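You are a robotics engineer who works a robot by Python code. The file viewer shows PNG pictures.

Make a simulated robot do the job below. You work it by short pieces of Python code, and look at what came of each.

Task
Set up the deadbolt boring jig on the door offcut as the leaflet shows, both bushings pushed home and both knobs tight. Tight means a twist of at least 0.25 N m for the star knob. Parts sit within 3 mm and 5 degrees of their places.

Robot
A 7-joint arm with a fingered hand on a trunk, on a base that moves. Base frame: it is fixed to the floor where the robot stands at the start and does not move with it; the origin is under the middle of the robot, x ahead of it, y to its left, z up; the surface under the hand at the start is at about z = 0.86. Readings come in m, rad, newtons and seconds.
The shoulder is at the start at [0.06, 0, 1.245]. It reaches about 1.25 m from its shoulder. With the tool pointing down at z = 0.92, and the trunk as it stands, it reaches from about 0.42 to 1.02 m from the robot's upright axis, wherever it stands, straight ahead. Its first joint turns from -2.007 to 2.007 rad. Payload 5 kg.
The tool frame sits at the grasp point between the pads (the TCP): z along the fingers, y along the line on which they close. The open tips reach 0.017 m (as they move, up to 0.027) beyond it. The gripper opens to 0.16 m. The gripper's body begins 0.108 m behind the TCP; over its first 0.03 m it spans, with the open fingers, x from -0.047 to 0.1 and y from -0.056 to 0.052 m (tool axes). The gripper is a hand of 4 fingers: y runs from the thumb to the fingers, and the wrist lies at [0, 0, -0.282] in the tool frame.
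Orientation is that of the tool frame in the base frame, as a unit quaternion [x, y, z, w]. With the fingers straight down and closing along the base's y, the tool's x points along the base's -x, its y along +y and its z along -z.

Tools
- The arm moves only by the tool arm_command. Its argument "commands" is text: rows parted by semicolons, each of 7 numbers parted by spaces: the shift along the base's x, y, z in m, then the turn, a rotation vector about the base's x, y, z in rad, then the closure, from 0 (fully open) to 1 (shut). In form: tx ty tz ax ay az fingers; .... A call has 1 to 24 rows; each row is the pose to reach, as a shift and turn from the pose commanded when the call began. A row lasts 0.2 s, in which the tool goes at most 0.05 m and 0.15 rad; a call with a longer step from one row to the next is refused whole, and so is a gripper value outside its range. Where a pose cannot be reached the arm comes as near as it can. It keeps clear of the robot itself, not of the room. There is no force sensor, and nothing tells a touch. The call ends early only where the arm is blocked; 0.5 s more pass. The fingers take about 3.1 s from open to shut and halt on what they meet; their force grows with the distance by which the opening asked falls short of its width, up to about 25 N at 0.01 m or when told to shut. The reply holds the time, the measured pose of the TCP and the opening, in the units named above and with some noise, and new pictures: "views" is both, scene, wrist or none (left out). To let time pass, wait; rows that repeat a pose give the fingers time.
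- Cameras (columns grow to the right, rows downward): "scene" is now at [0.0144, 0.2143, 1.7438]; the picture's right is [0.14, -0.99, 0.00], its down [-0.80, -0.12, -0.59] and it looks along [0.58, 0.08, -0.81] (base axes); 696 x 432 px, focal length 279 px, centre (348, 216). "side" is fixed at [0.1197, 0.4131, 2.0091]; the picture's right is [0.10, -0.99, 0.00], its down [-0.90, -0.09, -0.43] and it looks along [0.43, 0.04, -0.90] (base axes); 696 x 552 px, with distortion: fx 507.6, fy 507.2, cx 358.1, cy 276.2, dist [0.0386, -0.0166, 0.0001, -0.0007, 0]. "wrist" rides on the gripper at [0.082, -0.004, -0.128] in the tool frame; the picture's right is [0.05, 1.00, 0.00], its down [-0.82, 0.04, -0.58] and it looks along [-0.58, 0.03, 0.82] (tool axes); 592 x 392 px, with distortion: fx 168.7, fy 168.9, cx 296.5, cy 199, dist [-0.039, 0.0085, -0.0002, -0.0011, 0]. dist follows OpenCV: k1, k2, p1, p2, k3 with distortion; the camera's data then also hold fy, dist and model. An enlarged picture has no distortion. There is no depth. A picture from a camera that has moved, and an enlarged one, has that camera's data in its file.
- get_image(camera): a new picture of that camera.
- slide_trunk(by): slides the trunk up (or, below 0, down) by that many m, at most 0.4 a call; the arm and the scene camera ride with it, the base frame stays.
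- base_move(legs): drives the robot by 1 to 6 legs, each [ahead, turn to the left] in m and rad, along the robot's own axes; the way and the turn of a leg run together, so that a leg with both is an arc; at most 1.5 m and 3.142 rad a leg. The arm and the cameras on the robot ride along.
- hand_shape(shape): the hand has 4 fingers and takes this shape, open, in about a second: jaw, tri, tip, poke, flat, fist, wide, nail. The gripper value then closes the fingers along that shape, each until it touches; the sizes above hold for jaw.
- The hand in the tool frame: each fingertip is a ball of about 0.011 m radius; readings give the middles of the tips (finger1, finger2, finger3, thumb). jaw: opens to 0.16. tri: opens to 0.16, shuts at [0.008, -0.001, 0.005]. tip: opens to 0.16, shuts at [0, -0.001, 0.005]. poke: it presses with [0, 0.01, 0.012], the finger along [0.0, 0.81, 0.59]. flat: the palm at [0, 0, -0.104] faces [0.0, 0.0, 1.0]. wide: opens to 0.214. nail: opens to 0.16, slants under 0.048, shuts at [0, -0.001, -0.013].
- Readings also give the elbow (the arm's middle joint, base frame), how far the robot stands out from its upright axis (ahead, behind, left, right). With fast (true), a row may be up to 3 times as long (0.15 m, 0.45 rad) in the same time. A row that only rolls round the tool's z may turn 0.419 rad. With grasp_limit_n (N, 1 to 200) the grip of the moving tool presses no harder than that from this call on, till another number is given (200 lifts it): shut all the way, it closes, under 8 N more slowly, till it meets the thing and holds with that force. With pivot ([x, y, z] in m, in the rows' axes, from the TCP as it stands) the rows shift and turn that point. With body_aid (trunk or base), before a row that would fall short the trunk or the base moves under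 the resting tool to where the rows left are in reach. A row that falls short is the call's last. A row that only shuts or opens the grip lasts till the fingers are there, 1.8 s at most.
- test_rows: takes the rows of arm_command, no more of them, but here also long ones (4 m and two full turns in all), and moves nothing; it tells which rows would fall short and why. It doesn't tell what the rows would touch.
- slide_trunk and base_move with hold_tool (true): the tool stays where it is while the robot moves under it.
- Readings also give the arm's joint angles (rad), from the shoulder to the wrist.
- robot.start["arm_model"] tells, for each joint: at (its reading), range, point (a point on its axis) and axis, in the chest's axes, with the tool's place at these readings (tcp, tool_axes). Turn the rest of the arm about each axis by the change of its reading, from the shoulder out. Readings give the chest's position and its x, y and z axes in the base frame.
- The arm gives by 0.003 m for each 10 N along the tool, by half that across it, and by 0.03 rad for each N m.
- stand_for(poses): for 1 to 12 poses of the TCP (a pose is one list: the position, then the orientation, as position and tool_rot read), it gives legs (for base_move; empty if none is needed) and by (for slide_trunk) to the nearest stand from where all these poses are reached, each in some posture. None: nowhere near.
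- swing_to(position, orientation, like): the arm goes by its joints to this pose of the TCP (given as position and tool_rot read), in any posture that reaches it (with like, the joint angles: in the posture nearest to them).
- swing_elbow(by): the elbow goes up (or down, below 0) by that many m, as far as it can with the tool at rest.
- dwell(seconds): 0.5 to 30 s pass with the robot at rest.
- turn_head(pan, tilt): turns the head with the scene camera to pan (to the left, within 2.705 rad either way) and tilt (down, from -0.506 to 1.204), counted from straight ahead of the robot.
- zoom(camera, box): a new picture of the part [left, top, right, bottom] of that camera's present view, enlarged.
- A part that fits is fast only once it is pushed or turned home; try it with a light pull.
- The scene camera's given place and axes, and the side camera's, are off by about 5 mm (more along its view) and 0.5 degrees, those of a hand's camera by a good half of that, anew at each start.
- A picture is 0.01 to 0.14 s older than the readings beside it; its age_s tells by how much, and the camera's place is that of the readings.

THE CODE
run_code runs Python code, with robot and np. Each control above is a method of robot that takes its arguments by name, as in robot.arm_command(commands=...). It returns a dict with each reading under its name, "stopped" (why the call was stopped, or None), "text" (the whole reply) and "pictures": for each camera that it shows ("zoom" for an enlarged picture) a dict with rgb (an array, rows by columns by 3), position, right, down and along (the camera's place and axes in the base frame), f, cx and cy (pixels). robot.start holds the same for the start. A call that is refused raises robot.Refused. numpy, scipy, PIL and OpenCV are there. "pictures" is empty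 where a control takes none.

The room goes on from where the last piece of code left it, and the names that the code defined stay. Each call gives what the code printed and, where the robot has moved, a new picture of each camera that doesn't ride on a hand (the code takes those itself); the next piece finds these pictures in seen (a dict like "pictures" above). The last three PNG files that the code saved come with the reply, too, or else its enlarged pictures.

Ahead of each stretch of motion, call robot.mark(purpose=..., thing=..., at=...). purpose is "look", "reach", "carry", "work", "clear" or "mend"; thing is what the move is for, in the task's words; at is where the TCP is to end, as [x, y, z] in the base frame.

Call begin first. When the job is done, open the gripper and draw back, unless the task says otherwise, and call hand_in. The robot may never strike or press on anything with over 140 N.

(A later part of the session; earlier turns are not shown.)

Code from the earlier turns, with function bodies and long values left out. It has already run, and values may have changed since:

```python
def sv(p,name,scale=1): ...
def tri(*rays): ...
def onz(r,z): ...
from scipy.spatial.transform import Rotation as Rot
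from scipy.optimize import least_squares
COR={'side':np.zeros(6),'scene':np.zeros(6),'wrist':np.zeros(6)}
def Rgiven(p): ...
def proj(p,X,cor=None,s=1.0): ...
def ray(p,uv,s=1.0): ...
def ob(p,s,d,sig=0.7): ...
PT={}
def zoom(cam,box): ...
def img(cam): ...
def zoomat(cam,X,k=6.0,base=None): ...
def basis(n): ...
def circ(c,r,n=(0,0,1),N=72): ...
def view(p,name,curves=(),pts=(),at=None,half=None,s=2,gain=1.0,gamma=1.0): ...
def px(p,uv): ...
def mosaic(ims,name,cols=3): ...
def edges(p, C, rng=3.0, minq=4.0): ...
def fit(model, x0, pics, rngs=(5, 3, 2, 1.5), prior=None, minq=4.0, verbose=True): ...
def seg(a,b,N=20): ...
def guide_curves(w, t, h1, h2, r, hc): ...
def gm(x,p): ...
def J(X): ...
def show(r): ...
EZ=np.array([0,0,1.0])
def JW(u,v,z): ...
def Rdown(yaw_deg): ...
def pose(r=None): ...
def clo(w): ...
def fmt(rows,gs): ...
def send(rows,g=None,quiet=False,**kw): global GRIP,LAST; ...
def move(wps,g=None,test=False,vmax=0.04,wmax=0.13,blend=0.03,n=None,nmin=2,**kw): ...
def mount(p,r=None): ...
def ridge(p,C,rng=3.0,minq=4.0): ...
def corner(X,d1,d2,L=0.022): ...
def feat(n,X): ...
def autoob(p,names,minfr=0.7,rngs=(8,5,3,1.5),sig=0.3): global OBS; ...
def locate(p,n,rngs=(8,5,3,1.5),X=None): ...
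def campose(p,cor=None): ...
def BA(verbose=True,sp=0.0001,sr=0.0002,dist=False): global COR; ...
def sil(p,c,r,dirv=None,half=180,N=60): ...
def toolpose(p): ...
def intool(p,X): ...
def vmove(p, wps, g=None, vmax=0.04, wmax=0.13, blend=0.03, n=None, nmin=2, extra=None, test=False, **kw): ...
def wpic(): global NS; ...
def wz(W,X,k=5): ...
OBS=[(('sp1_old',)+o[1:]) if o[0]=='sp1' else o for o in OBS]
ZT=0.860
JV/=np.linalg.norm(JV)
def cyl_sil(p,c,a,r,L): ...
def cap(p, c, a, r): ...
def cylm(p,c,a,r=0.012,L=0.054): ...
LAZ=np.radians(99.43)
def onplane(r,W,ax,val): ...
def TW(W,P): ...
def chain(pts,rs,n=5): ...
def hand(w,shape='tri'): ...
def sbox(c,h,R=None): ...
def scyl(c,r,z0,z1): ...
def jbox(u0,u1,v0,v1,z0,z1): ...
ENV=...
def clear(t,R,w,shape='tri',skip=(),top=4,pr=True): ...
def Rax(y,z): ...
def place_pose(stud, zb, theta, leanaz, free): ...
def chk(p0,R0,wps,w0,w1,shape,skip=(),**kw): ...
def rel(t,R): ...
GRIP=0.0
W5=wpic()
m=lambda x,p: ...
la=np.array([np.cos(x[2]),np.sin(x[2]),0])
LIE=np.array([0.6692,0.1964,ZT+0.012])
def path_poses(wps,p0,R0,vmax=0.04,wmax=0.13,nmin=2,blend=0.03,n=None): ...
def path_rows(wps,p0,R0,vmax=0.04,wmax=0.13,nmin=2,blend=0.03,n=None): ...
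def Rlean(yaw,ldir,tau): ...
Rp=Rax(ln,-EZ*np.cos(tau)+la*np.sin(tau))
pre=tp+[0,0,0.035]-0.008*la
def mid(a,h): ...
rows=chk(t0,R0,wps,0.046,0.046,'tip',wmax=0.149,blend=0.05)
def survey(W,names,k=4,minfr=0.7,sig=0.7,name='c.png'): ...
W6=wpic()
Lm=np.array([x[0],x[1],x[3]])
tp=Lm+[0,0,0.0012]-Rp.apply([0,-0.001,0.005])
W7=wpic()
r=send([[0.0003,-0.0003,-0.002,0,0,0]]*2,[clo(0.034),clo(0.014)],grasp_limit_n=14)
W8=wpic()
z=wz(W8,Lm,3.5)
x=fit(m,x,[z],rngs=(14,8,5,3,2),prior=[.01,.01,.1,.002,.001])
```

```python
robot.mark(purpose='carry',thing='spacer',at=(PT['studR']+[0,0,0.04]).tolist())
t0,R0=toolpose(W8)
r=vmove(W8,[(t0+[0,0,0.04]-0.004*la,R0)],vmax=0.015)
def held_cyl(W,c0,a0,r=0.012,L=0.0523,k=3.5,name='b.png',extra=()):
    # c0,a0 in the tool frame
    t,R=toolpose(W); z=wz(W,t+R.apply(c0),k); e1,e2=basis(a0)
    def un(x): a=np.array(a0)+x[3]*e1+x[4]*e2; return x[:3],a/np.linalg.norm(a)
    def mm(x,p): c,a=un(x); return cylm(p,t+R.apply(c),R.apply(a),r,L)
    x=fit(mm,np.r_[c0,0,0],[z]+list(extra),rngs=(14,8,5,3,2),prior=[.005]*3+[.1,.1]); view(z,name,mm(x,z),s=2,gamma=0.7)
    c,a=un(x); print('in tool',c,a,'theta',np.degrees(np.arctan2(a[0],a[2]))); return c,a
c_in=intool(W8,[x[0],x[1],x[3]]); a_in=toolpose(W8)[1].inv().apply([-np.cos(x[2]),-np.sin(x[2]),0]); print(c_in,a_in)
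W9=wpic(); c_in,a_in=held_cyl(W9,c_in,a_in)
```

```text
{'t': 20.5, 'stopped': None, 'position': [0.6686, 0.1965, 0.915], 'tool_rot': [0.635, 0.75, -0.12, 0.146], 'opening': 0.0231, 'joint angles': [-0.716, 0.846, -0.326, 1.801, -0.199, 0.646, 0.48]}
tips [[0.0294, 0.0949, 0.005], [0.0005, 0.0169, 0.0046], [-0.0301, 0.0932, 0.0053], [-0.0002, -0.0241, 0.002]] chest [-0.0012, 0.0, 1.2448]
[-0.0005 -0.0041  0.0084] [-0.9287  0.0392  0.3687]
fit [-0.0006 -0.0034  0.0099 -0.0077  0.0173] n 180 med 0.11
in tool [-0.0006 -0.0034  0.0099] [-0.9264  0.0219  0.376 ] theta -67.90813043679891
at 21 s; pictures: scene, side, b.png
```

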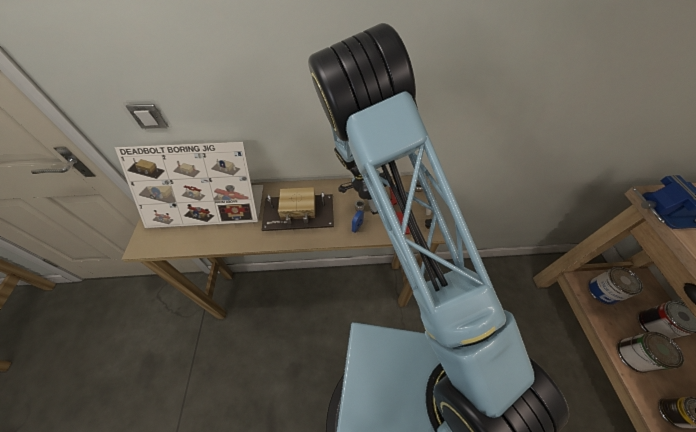

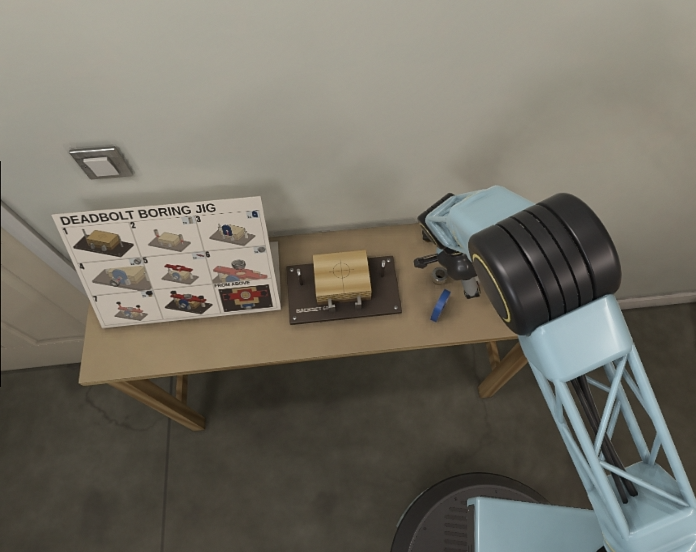

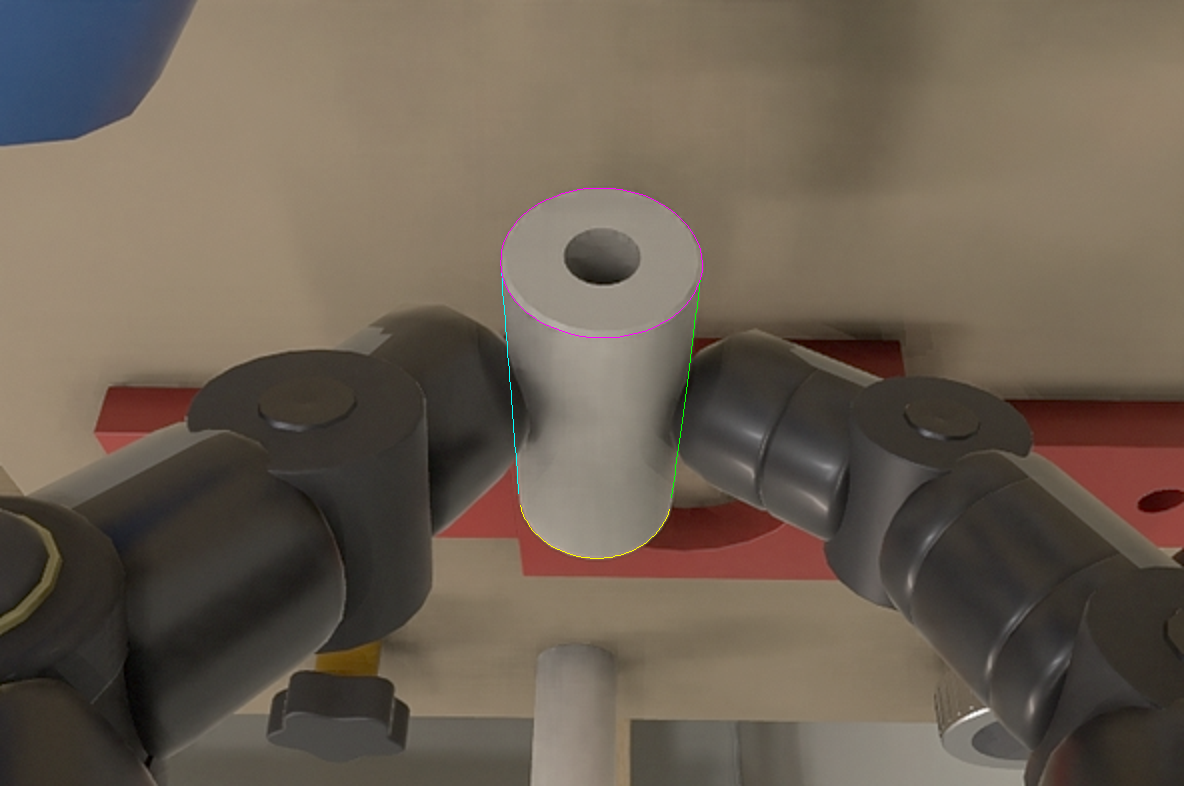

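```python
_hand0=hand
def hand(w,shape='tri'):
    S,L=_hand0(w,shape)
    if shape in('tip','tri'):  # spare fingers may curl in as far as the open-jaw pose
        S2,L2=_hand0(0.16,'jaw'); k=np.isin(L2,['f1','f3'] if shape=='tip' else ['f3']); S=np.r_[S,S2[k]]; L=np.r_[L,L2[k]]
    return S,L
def align(a_tool,Rnom,target=-EZ):
    a=Rnom.apply(a_tool); v=np.cross(a,target); s=np.linalg.norm(v)
    return Rot.from_rotvec(v/max(s,1e-12)*np.arctan2(s,a@target))*Rnom
_,Rn=place_pose(PT['studR'],0,-68,279,0.026); Rq=align(a_in,Rn)
tq=PT['studR']+[0,0,0.022+0.026]-Rq.apply(c_in)
t0,R0=toolpose(W9); dR=(Rq*R0.inv()).as_rotvec()
def mid(a,b,h): return (t0*(1-a)+tq*a+[0,0,h],Rot.from_rotvec(dR*b)*R0)
wps=[mid(0.1,0.2,0.055),mid(0.7,0.7,0.045),(tq,Rq)]
rows=chk(t0,R0,wps,0.024,0.024,'tip',wmax=0.11,blend=0.05,skip=('studR',))
rr=rows+[rows[-1]+[0,0,-0.1,0,0,0]]
print(robot.test_rows(commands=fmt(rr,[GRIP]*len(rr)))['text'])
r=send(rows); print(r['elbow'])
W10=wpic(); sv(W10,'a.png',2); print(toolpose(W10)[0]-tq,(toolpose(W10)[1]*Rq.inv()).as_rotvec())
c_in,a_in=held_cyl(W10,c_in,a_in)
```

```text
17 rows; least clearance [(12.2, 'wall', 'f3', 16), (13.0, 'wall', 'f3', 15), (15.5, 'wall', 'f3', 14)]
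every row is in reach
fingertips at the last pose, as now bent (base frame): [[0.759, 0.453, 0.928], [0.69, 0.414, 0.901], [0.765, 0.431, 0.872], [0.652, 0.398, 0.903]]
{'t': 24.4, 'stopped': None, 'position': [0.6756, 0.4037, 1.002], 'tool_rot': [0.476, 0.683, 0.305, -0.463], 'opening': 0.0208, 'joint angles': [0.239, 1.161, 0.705, 1.562, 0.639, 0.944, -0.653]}
tips [[0.0299, 0.0933, 0.0053], [0.0005, 0.0169, 0.0046], [-0.0301, 0.0932, 0.0053], [-0.0005, -0.0232, 0.0047]] chest [-0.0013, -0.0002, 1.2448]
[0.5223, -0.0857, 1.4117]
[ 0.      0.0029 -0.0018] [-0.0086 -0.0017  0.0036]
fit [-0.0005 -0.0037  0.0109  0.0094 -0.0054] n 183 med 0.12
in tool [-0.0005 -0.0037  0.0109] [-0.9297  0.0272  0.3672] theta -68.44697296634325
at 24 s; pictures: scene, side, a.png, b.png
```

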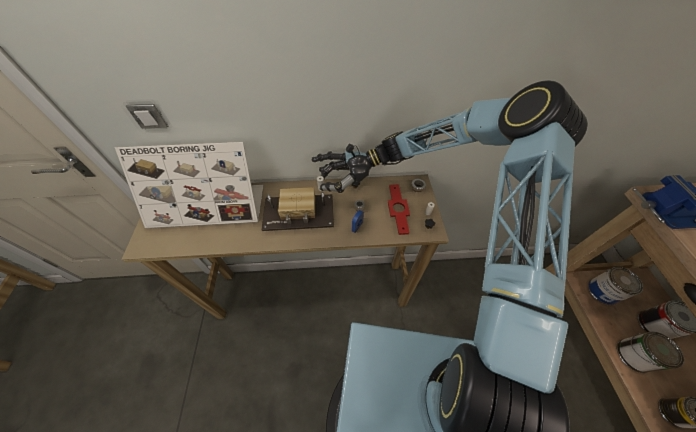

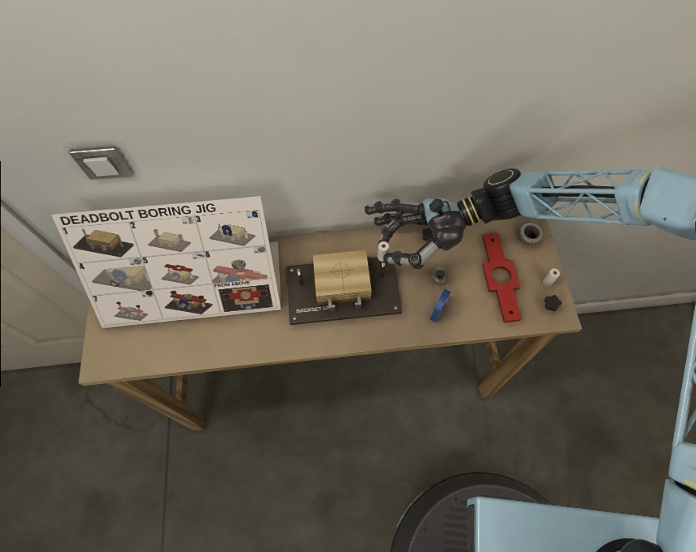

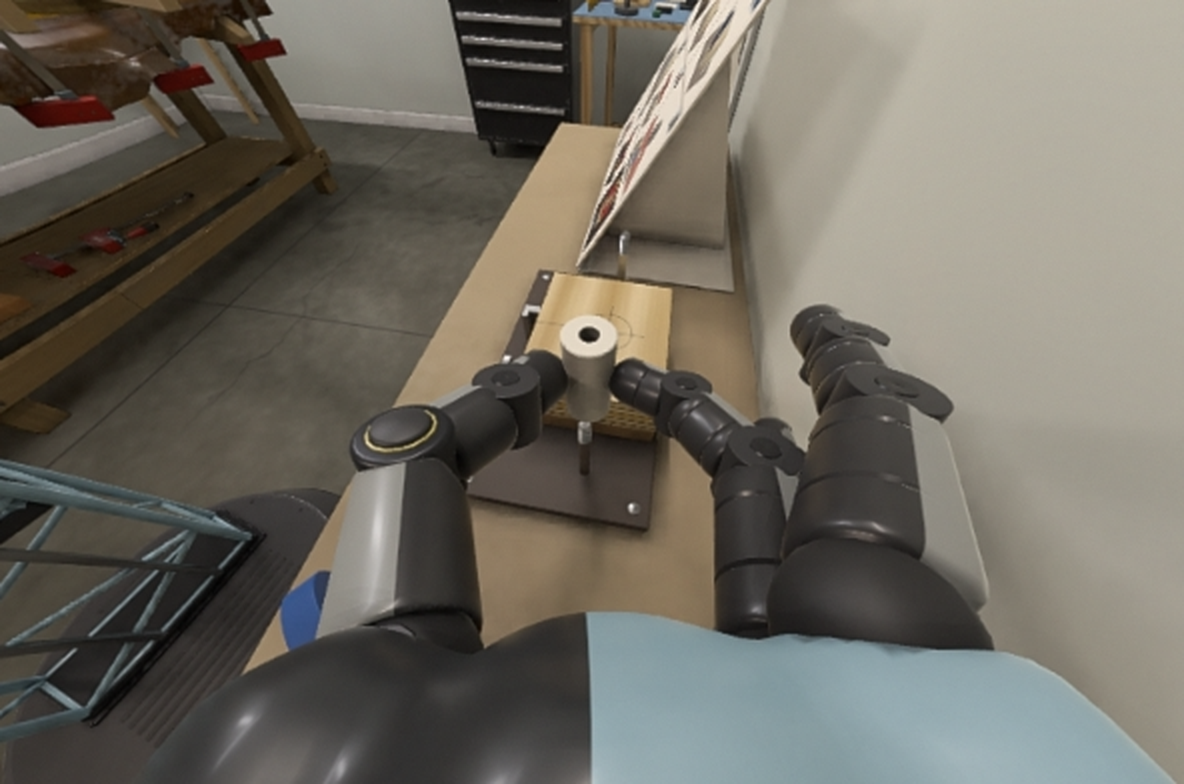

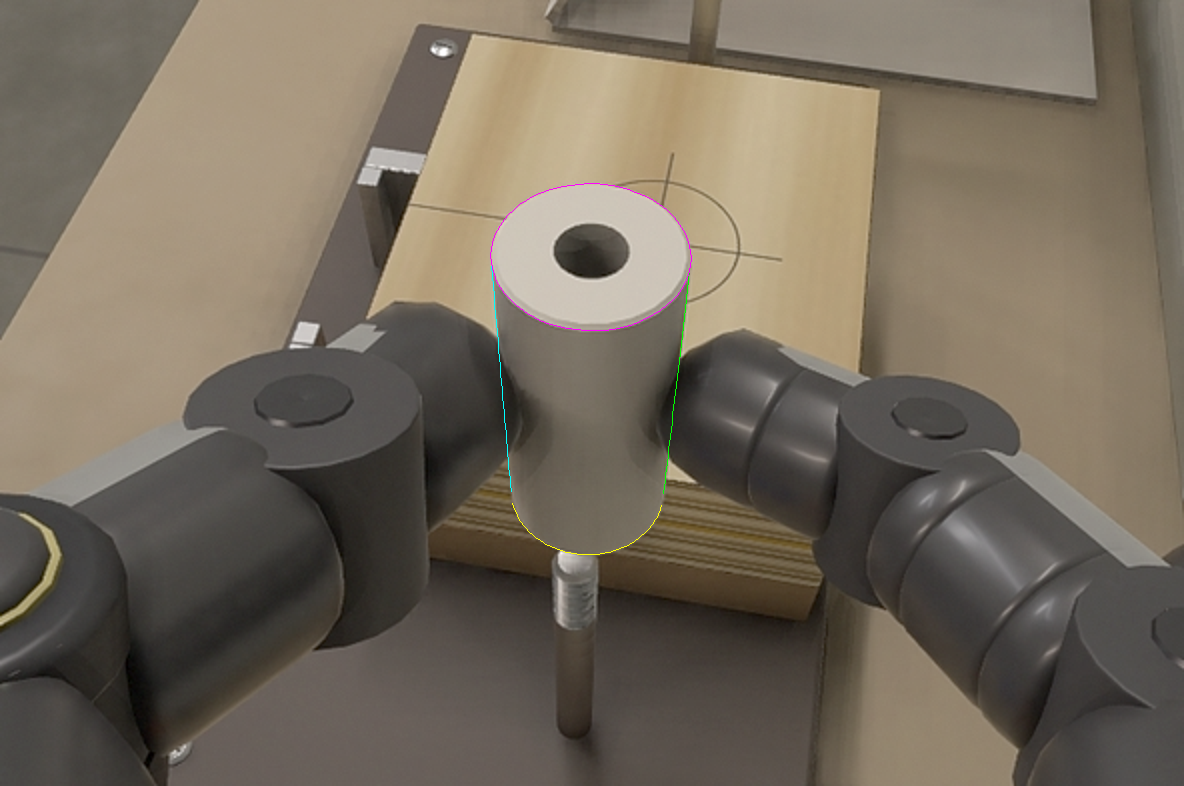

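```python
survey(W10,['blkFL','blkBL'],k=6,sig=0.5,name=None)
zA=wz(W10,PT['studR']-[0,0,0.03],6); zB=wz(W10,PT['scrBR'],6); zC=wz(W10,PT['studL'],6)
S0=img('side'); C0=img('scene'); zs=zoomat('side',PT['studR'],6,S0); zc=zoomat('scene',PT['studR'],6,C0)
t,R=toolpose(W10)
def studm(p,X,r=0.004): return cyl_sil(p,X-[0,0,0.04],EZ,r,0.075)
ims=[view(zA,None,studm(zA,PT['studR']),[PT['studR']],at=PT['studR']-[0,0,0.025],half=(70,110),s=4,gamma=0.8),
     view(zs,None,cylm(zs,t+R.apply(c_in),R.apply(a_in),L=0.0523)+studm(zs,PT['studR']),[PT['studR']],at=PT['studR'],half=(70,110),s=4,gamma=0.7),
     view(zc,None,cylm(zc,t+R.apply(c_in),R.apply(a_in),L=0.0523)+studm(zc,PT['studR']),[PT['studR']],at=PT['studR']+[0,0,0.01],half=(56,88),s=5,gamma=0.7)]
mosaic(ims,'a.png',3)
mosaic([view(zB,None,pts=[PT['scrBR']],at=PT['scrBR'],half=50,s=6),view(zC,None,pts=[PT['studL'],PT['scrFL']],at=PT['studL'],half=50,s=6)],'b.png')
print(zA['_v'],zB['_v'],zC['_v'])
```

```text
wrist blkFL fr 1.00 d mm [-1.63 -0.46] 
  wrist blkBL fr 1.00 d mm [-1.78  0.  ] 
(227, 76, 4) (244, 144, 6) (244, 150, 6)
at 24 s; pictures: a.png, b.png
```

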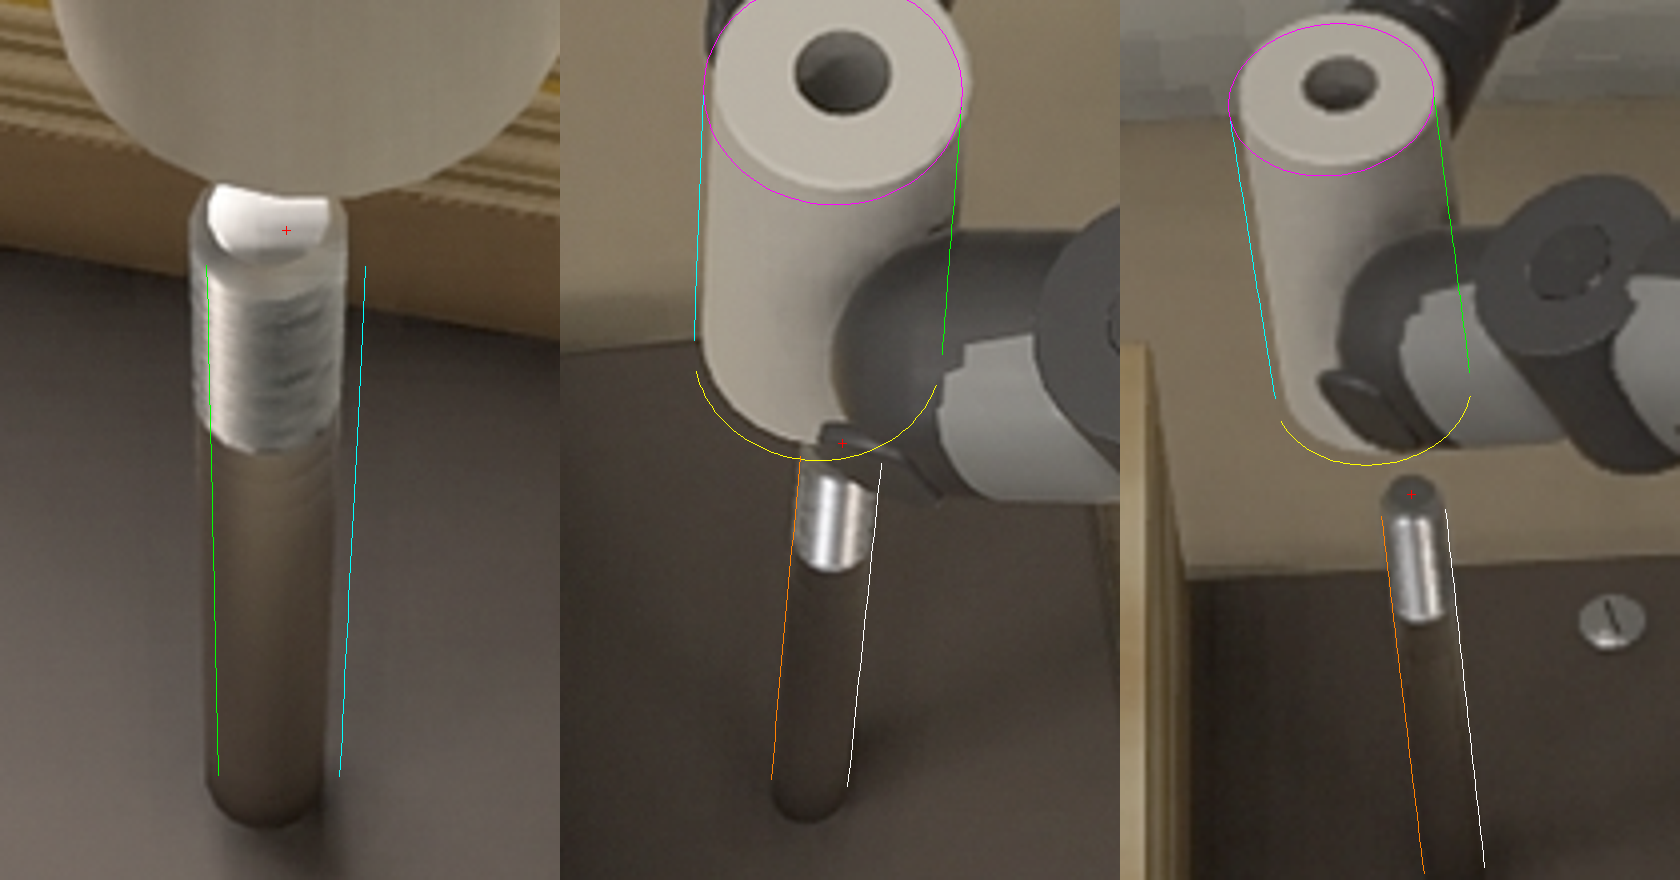

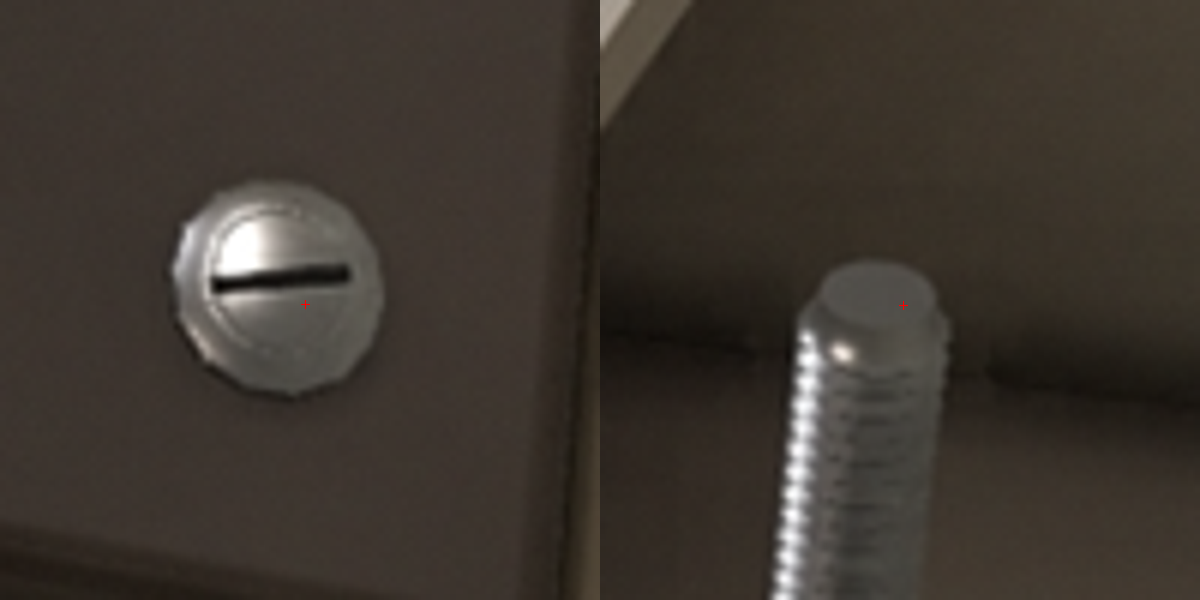

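```python
def obv(p,d,sig=0.7):
    for k,uv in d.items(): OBS.append((k,p,px(p,uv),sig))
obv(zA,{'studR':(268,213)}); obv(zC,{'studL':(278,296)}); obv(zB,{'scrBR':(279,283)},1.0)
BA(False,0.001,0.002,True)
print(PT['studR'],PT['studL'])
c_in,a_in=held_cyl(W10,c_in,a_in)
t,R=toolpose(W10); c=t+R.apply(c_in); a=R.apply(a_in); print('wrist only: bottom - stud',(c+a*0.026-PT['studR'])*1000,'axis',a,'top',c-a*0.0265)
for p in(zs,zc):
    xx=fit(lambda x,p:[circ(np.r_[x[:2],c[2]+0.0265],0.0045,N=36)],(c-a*0.0265)[:2],[p],rngs=(6,4,2))
zz=wz(W10,c-a*0.0265,6)
xx=fit(lambda x,p:[circ(x[:3],0.0045,N=36)],(c-a*0.0265),[zz,zs,zc],rngs=(6,4,2))
```

```text
cost 21.8 studs 0.19996537443868243 holes 0.20000604133685673 tab z 0.8597473113540982 sp1 [0.6736 0.198  0.9134]
   wrist [-1.03 -0.89 -0.15  4.52  3.33  0.15] [0.6 0.8 0.8 1.3 1.4 1.8]
   0 [-0.79  0.13  0.32 -0.06  0.91  2.04] [0.7 0.6 0.6 1.3 1.4 1.1]
   1 [ 0.56 -0.71 -0.69 -0.96 -0.45 -0.72] [0.7 0.6 0.5 1.2 1.5 1.1]
   4 [-0.21  0.52 -0.05  0.34  0.38 -0.06] [0.8 0.8 0.6 1.5 1.6 1.3]
   5 [ 0.39  0.25  0.24 -0.23 -0.29  0.47] [0.7 0.9 0.7 1.8 2.  1.6]
   9 [ 0.01 -0.26  0.03  0.51  0.6  -1.36] [0.8 0.8 0.8 1.7 1.7 1.6]
[0.6693 0.4086 0.9507] [0.6269 0.604  0.9507]
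fit [-0.0005 -0.0037  0.0109 -0.0003 -0.001 ] n 182 med 0.1
in tool [-0.0005 -0.0037  0.0109] [-0.9296  0.0282  0.3675] theta -68.42931421920066
wrist only: bottom - stud [ 0.9068  2.7452 19.7783] axis [ 0.0103 -0.0142 -0.9998] top [0.6697 0.412  1.023 ]
fit [0.6702 0.4118] n 37 med 0.04
fit [0.6706 0.4119] n 37 med 0.18
fit [0.6698 0.4117 1.0236] n 111 med 0.15
at 24 s; pictures: b.png
```

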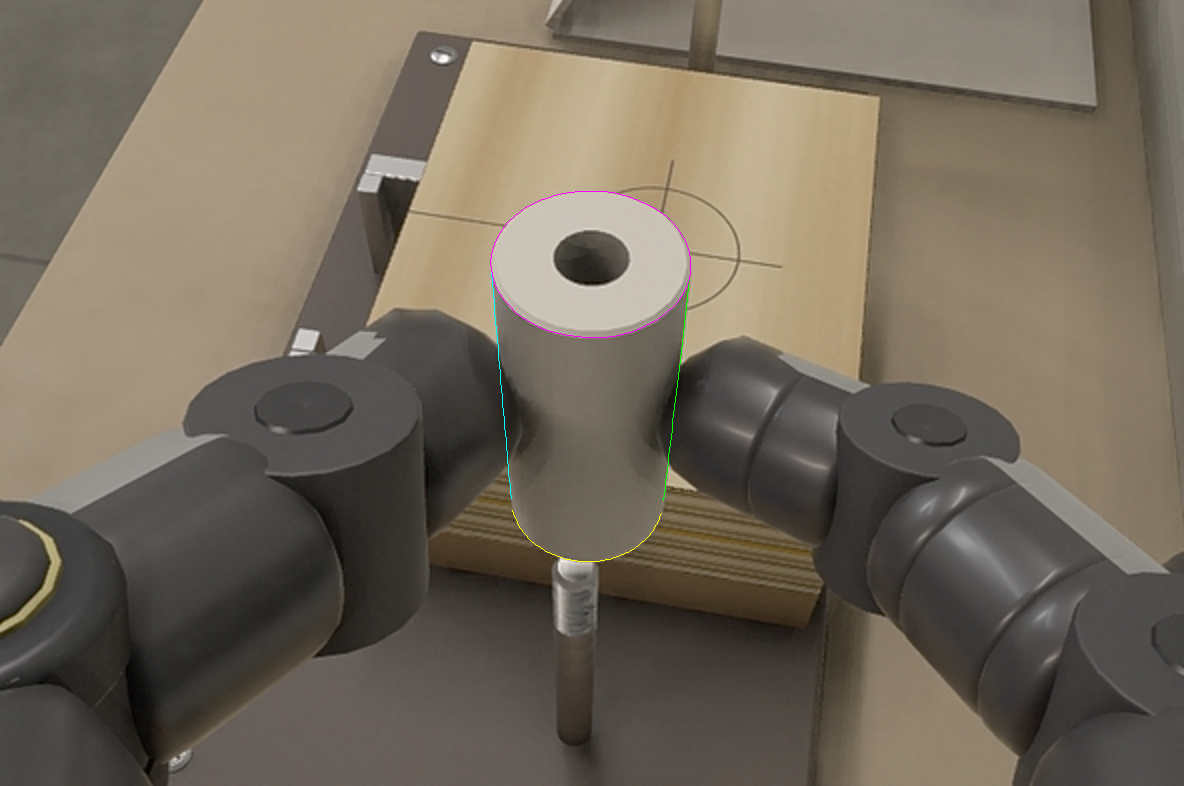

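```python
def spacer_goal(W,stud,zbottom,c_in,a_in,half=0.0263):
    t,R=toolpose(W); Rq=align(a_in,R); return np.r_[stud[:2],zbottom+half]-Rq.apply(c_in),Rq
tq,Rq=spacer_goal(W10,PT['studR'],PT['studR'][2]+0.003,c_in,a_in)
r=vmove(W10,[(tq,Rq)],vmax=0.01)
def refine(W,names,k=6):
    # pose of this stop alone, from mapped features
    n0=len(OBS); survey(W,names,k=k,sig=0.5,name=None); O=[o for o in OBS if o[1].get('stop')==W['stop']]
    def f(d):
        cor=dict(COR); cor[W['stop']]=d
        return np.concatenate([(proj(p,PT[n],cor)-uv)/max(s,0.7) for n,p,uv,s in O]+[d/np.array([.001]*3+[.002]*3)])
    s=least_squares(f,np.zeros(6),x_scale=0.001,loss='soft_l1',f_scale=2); COR[W['stop']]=s.x; print('stop',W['stop'],np.round(s.x*1000,2),'cost',round(s.cost,1))
def spacer_check(W,stud,c_in,a_in,names=('blkFL','blkBL','blkBR','blkFR','cross')):
    refine(W,names)
    c_in,a_in=held_cyl(W,c_in,a_in,name=None)
    t,R=toolpose(W); c=t+R.apply(c_in); a=R.apply(a_in); top=c-a*0.0265
    print('bottom - stud',(c+a*0.0263-stud)*1000,'axis',a,'top',top)
    zz=wz(W,c,4); zs=zoomat('side',c,6); zc=zoomat('scene',c,6)
    try: xx=fit(lambda x,p:[circ(x[:3],0.0045,N=36)],top,[zz,zs,zc],rngs=(5,3,2)); print('top by 3 cameras - stud',(xx-stud)*1000)
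    except Exception as e: print(e)
    mosaic([view(p,None,cylm(p,c,a,L=0.0523)+studm(p,stud),at=c-[0,0,0.012],half=(h*0.6,h),s=400/h,gamma=0.7) for p,h in((zz,190),(zs,130),(zc,90))],'a.png')
    return c_in,a_in
W11=wpic(); c_in,a_in=spacer_check(W11,PT['studR'],c_in,a_in)
```

```text
{'t': 25.6, 'stopped': None, 'position': [0.6726, 0.4014, 0.987], 'tool_rot': [0.473, 0.678, 0.307, -0.472], 'opening': 0.0208, 'joint angles': [0.237, 1.189, 0.691, 1.555, 0.653, 0.955, -0.684]}
tips [[0.0297, 0.0951, 0.0046], [0.0005, 0.0169, 0.0046], [-0.0301, 0.0932, 0.0053], [-0.0005, -0.0232, 0.0047]] chest [-0.0013, -0.0004, 1.2445]
  wrist blkFL fr 1.00 d mm [-1.15  2.41] 
  wrist blkBL fr 1.00 d mm [0.08 2.98] 
  wrist blkBR fr 0.20 d mm [2.26 0.1 ] REJ
  wrist blkFR fr 0.22 d mm [-0.44 -0.16] REJ
  wrist cross fr 0.72 d mm [-0.37  2.11] 
stop 10 [-0.18 -0.03 -1.56 -1.13  0.29 -0.2 ] cost 1.7
fit [-0.0005 -0.0036  0.0109  0.0014 -0.0017] n 180 med 0.1
in tool [-0.0005 -0.0036  0.0109] [-0.9301  0.0299  0.3662] theta -68.5111392261266
bottom - stud [-1.5471 -0.315   3.9877] axis [ 0.0012  0.0033 -1.    ] top [0.6677 0.4081 1.0075]
fit [0.6678 0.4079 1.008 ] n 111 med 0.24
top by 3 cameras - stud [-1.4989 -0.6408 57.278 ]
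at 26 s; pictures: scene, side, a.png
```

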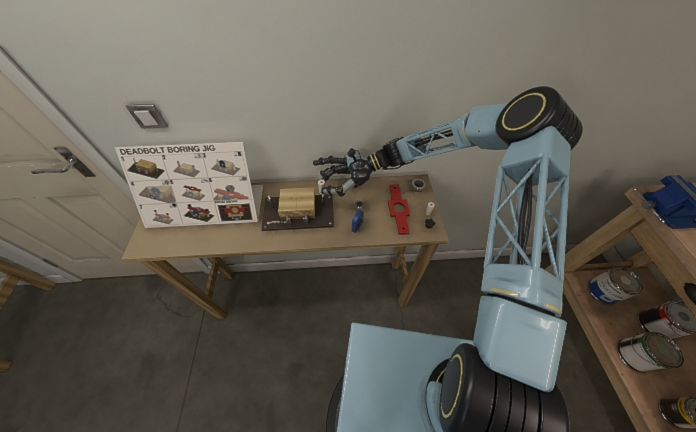

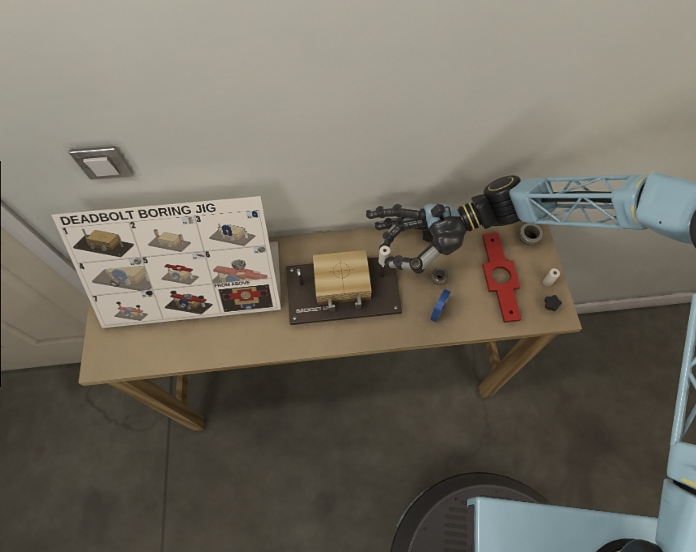

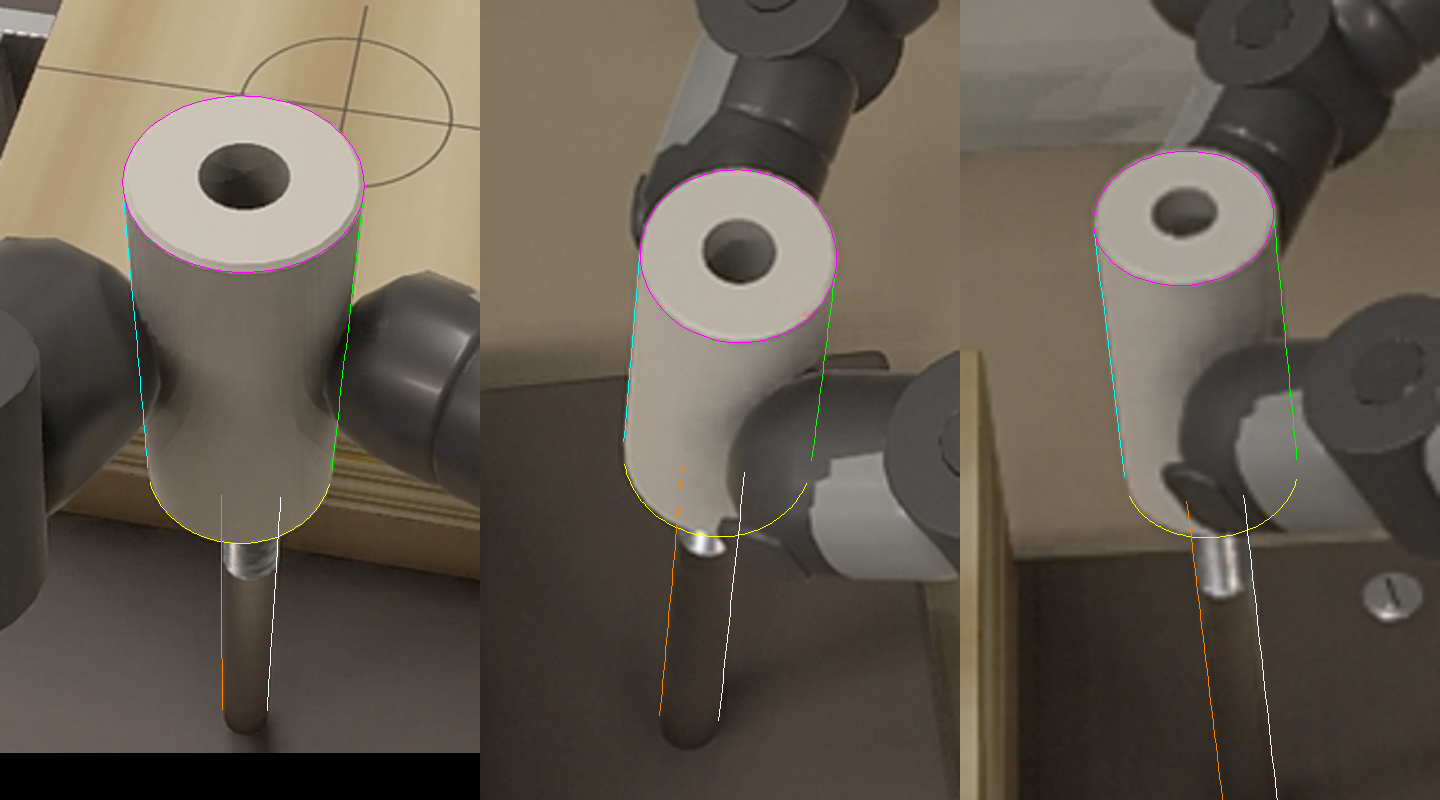

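```python
r=send([[0.0014,0.0004,-0.001,0,0,0],[0.0014,0.0004,-0.005,0,0,0],[0.0014,0.0004,-0.010,0,0,0],[0.0014,0.0004,-0.014,0,0,0]])
W12=wpic(); c_in,a_in=spacer_check(W12,PT['studR'],c_in,a_in)
```

```text
{'t': 26.9, 'stopped': None, 'position': [0.6773, 0.3996, 0.9717], 'tool_rot': [0.473, 0.678, 0.307, -0.472], 'opening': 0.0208, 'joint angles': [0.232, 1.215, 0.684, 1.536, 0.646, 0.956, -0.691]}
tips [[0.0297, 0.0951, 0.0046], [0.0005, 0.0169, 0.0046], [-0.0301, 0.0932, 0.0053], [-0.0005, -0.0232, 0.0047]] chest [-0.0013, -0.0002, 1.2445]
  wrist blkFL fr 1.00 d mm [-1.55  0.46] 
  wrist blkBL fr 1.00 d mm [-0.57  0.88] 
  wrist blkBR fr 0.42 d mm [-0.5   1.08] REJ
  wrist blkFR fr 0.66 d mm [-1.5  -0.39] REJ
  wrist cross fr 0.90 d mm [-0.97  0.36] 
stop 11 [ 0.38  0.92 -1.07 -0.18 -0.14 -0.67] cost 1.8
fit [-0.0002 -0.0037  0.0109 -0.0368  0.0109] n 186 med 0.1
in tool [-0.0002 -0.0037  0.0109] [-0.9162  0.0191  0.4002] theta -66.40576975091405
bottom - stud [ 0.6657  0.1756 -9.6267] axis [-0.0216  0.0322 -0.9992] top [0.6711 0.407  0.9938]
fit [0.6711 0.4072 0.9941] n 111 med 0.23
top by 3 cameras - stud [ 1.7743 -1.399  43.3727]
at 27 s; pictures: scene, side, a.png
```

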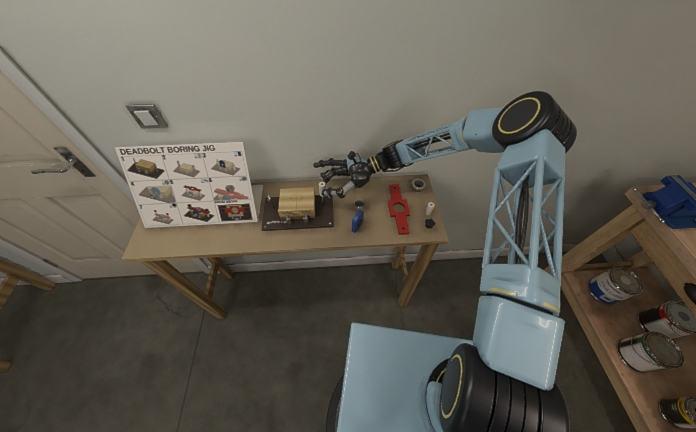

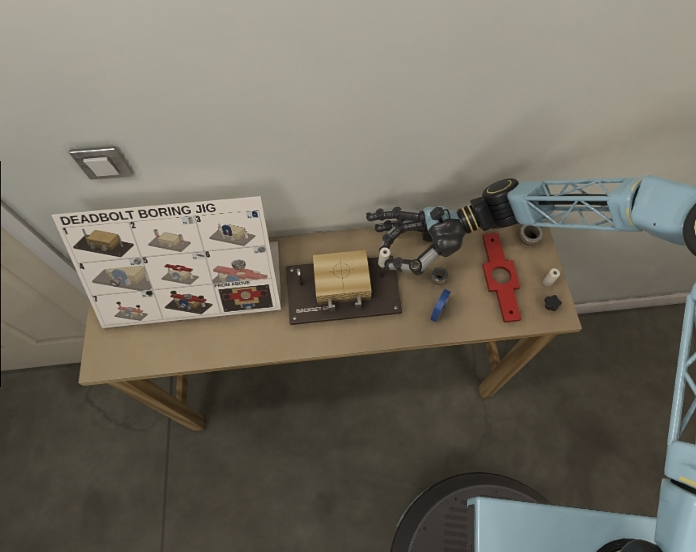

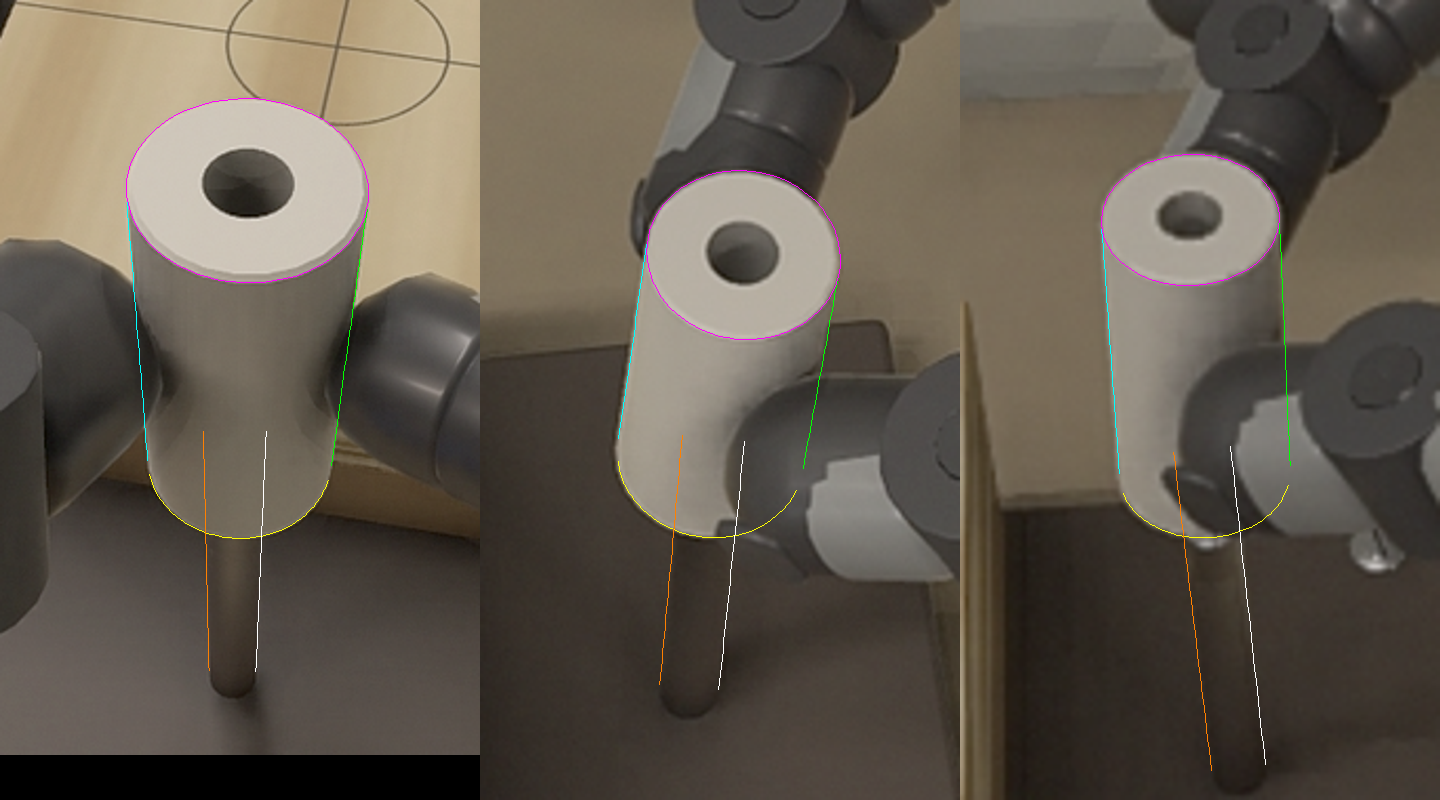

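```python
t0,R0=toolpose(W12); ZP=PT['tabFR'][2]+0.012
yax=R0.apply([0,1,0]); yax[2]=0; yax/=np.linalg.norm(yax)
Rp1=Rot.from_rotvec(yax*np.radians(14))*R0
if Rp1.apply([0,0,1])[2]>R0.apply([0,0,1])[2]: Rp1=Rot.from_rotvec(-yax*np.radians(14))*R0
S=PT['studR']
wps=[(np.r_[S[:2],ZP+0.042+0.0263]-R0.apply(c_in),R0),(np.r_[S[:2],ZP+0.003+0.0263]-Rp1.apply(c_in),Rp1)]
rows=chk(t0,R0,wps,0.024,0.024,'tip',vmax=0.012,wmax=0.07,blend=0.005,skip=('studR',)); clear(*wps[-1],0.045,'tip',skip=('studR',),top=6)
r=send(rows)
W13=wpic(); c_in,a_in=spacer_check(W13,PT['studR'],c_in,R0.inv().apply(-EZ)*0+Rp1.inv().apply(-EZ))
```

```text
8 rows; least clearance [(6.0, 'table', 'f3', 7), (8.3, 'table', 'f3', 6), (11.5, 'wall', 'f3', 0)]
[(6.0, 'table', 'f3'), (11.8, 'wall', 'f3'), (15.8, 'wall', 'f1'), (19.9, 'plate', 'f2'), (21.4, 'block', 'f2'), (21.6, 'plate', 'th')]
{'t': 28.9, 'stopped': None, 'position': [0.6763, 0.4009, 0.9074], 'tool_rot': [0.508, 0.728, 0.251, -0.385], 'opening': 0.0188, 'joint angles': [0.127, 1.171, 0.578, 1.55, 0.572, 0.806, -0.634]}
tips [[0.0297, 0.0951, 0.0046], [0.0005, 0.013, 0.0041], [-0.03, 0.0949, 0.0045], [-0.0001, -0.0221, 0.0043]] chest [-0.0013, -0.0003, 1.2445]
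  wrist blkFL fr 1.00 d mm [-1.06 -1.11] 
  wrist blkBL fr 1.00 d mm [-0.83 -0.79] 
  wrist blkBR fr 1.00 d mm [-0.55 -1.17] 
  wrist blkFR fr 1.00 d mm [-1.07 -1.26] 
  wrist cross fr 1.00 d mm [-1.   -0.81] 
stop 12 [ 0.61  1.45 -0.62  0.93  0.2  -0.77] cost 2.4
fit [ 0.002  -0.0042  0.013   0.0035  0.0015] n 161 med 0.1
in tool [ 0.002  -0.0042  0.013 ] [-0.8166  0.0251  0.5766] theta -54.77343376124603
bottom - stud [ -0.2279   1.3935 -75.9518] axis [ 0.0005  0.001  -1.    ] top [0.669  0.4099 0.9276]
fit [0.6692 0.4094 0.9283] n 85 med 0.23
top by 3 cameras - stud [ -0.0903   0.8713 -22.3829]
at 29 s; pictures: scene, side, a.png
```

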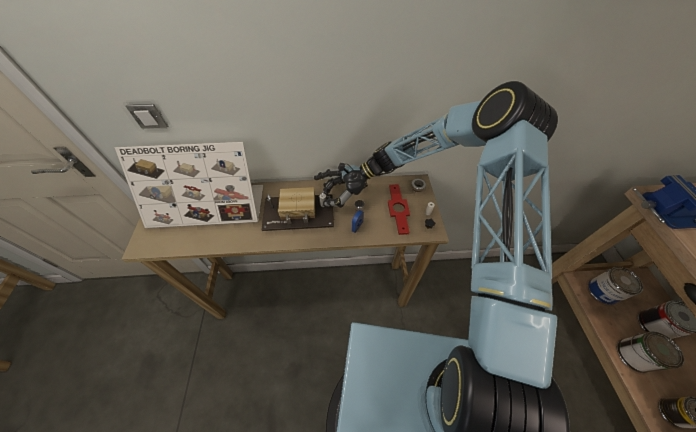

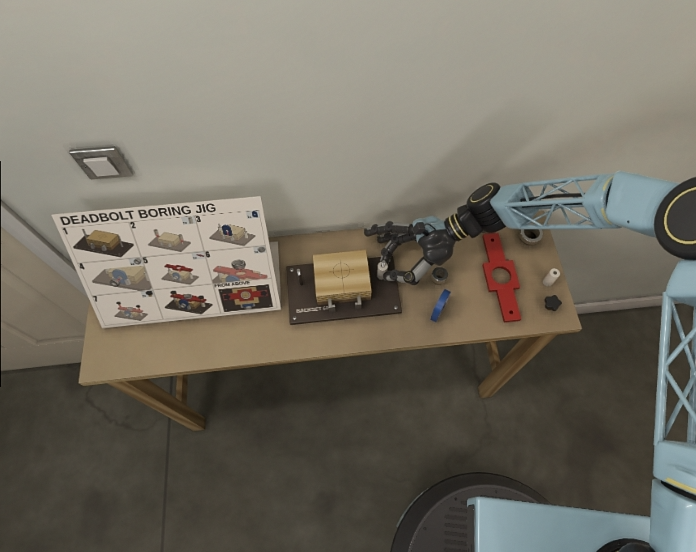

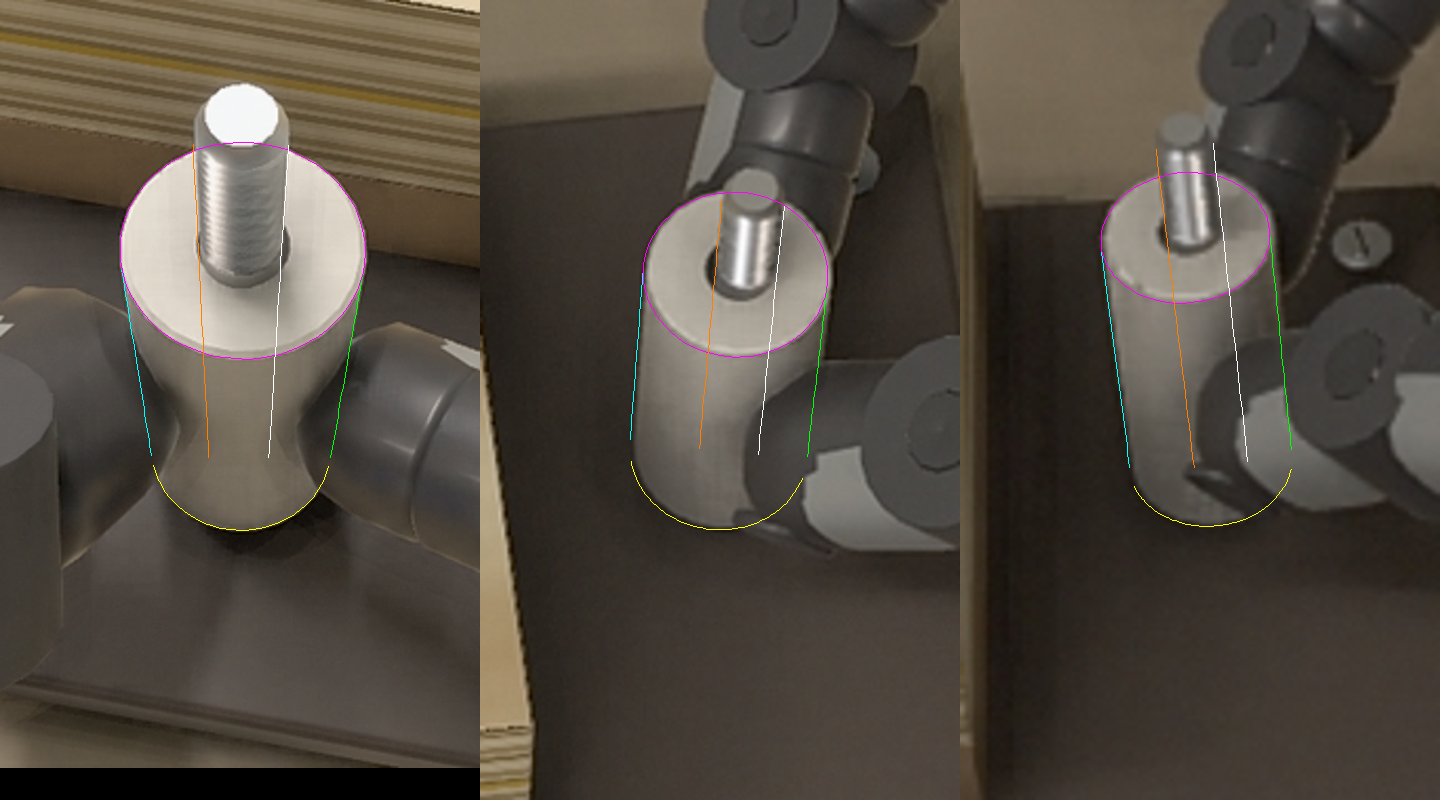

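```python
for o in OBS: pass
ENV['spR']=scyl(PT['studR'],0.012,ZP,ZP+0.053)
for lean in(0,15,25):
  for yaw in range(-120,130,15):
    R=Rlean(yaw,-JV,lean); res=[]
    for h in(0.10,0.06,0.03,0.0):
        t=np.r_[PT['studL'][:2],ZP+h+0.053-0.011]-R.apply([0,-0.003,0.005]); res.append(clear(t,R,0.04,'tip',skip=('studL',),pr=False)[0])
    t=PT['sp2']-[0,0,0.011]-R.apply([0,-0.003,0.005]); pk=clear(t,R,0.045,'tip',skip=('sp2',),pr=False)[0]
    if min(res)[0]>2: print(lean,yaw,min(res),'pick',pk)
```

```text
0 -90 (7.5, 'leaflet', 'cam') pick (1.6, 'bushL', 'f1')
0 -75 (4.9, 'leaflet', 'palm') pick (7.2, 'bushL', 'f1')
0 75 (3.0, 'leaflet', 'back') pick (2.4, 'knob2', 'f1')
0 90 (13.5, 'leaflet', 'back') pick (2.9, 'knob2', 'f2')
0 105 (5.4, 'leaflet', 'palm') pick (2.5, 'knob2', 'f3')
15 -90 (6.5, 'block', 'f2') pick (4.1, 'bushL', 'f1')
15 -75 (14.6, 'block', 'th') pick (7.2, 'knob2', 'th')
15 90 (8.3, 'block', 'th') pick (4.3, 'knob2', 'f2')
15 105 (15.0, 'block', 'f2') pick (4.2, 'knob2', 'f2')
25 -90 (2.3, 'block', 'f2') pick (5.7, 'bushL', 'f1')
25 -75 (10.3, 'block', 'th') pick (7.1, 'knob2', 'th')
25 90 (3.7, 'block', 'th') pick (5.3, 'knob2', 'f2')
25 105 (10.8, 'block', 'f2') pick (4.0, 'knob2', 'f2')
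at 29 s; pictures: none, as the robot has not moved
```

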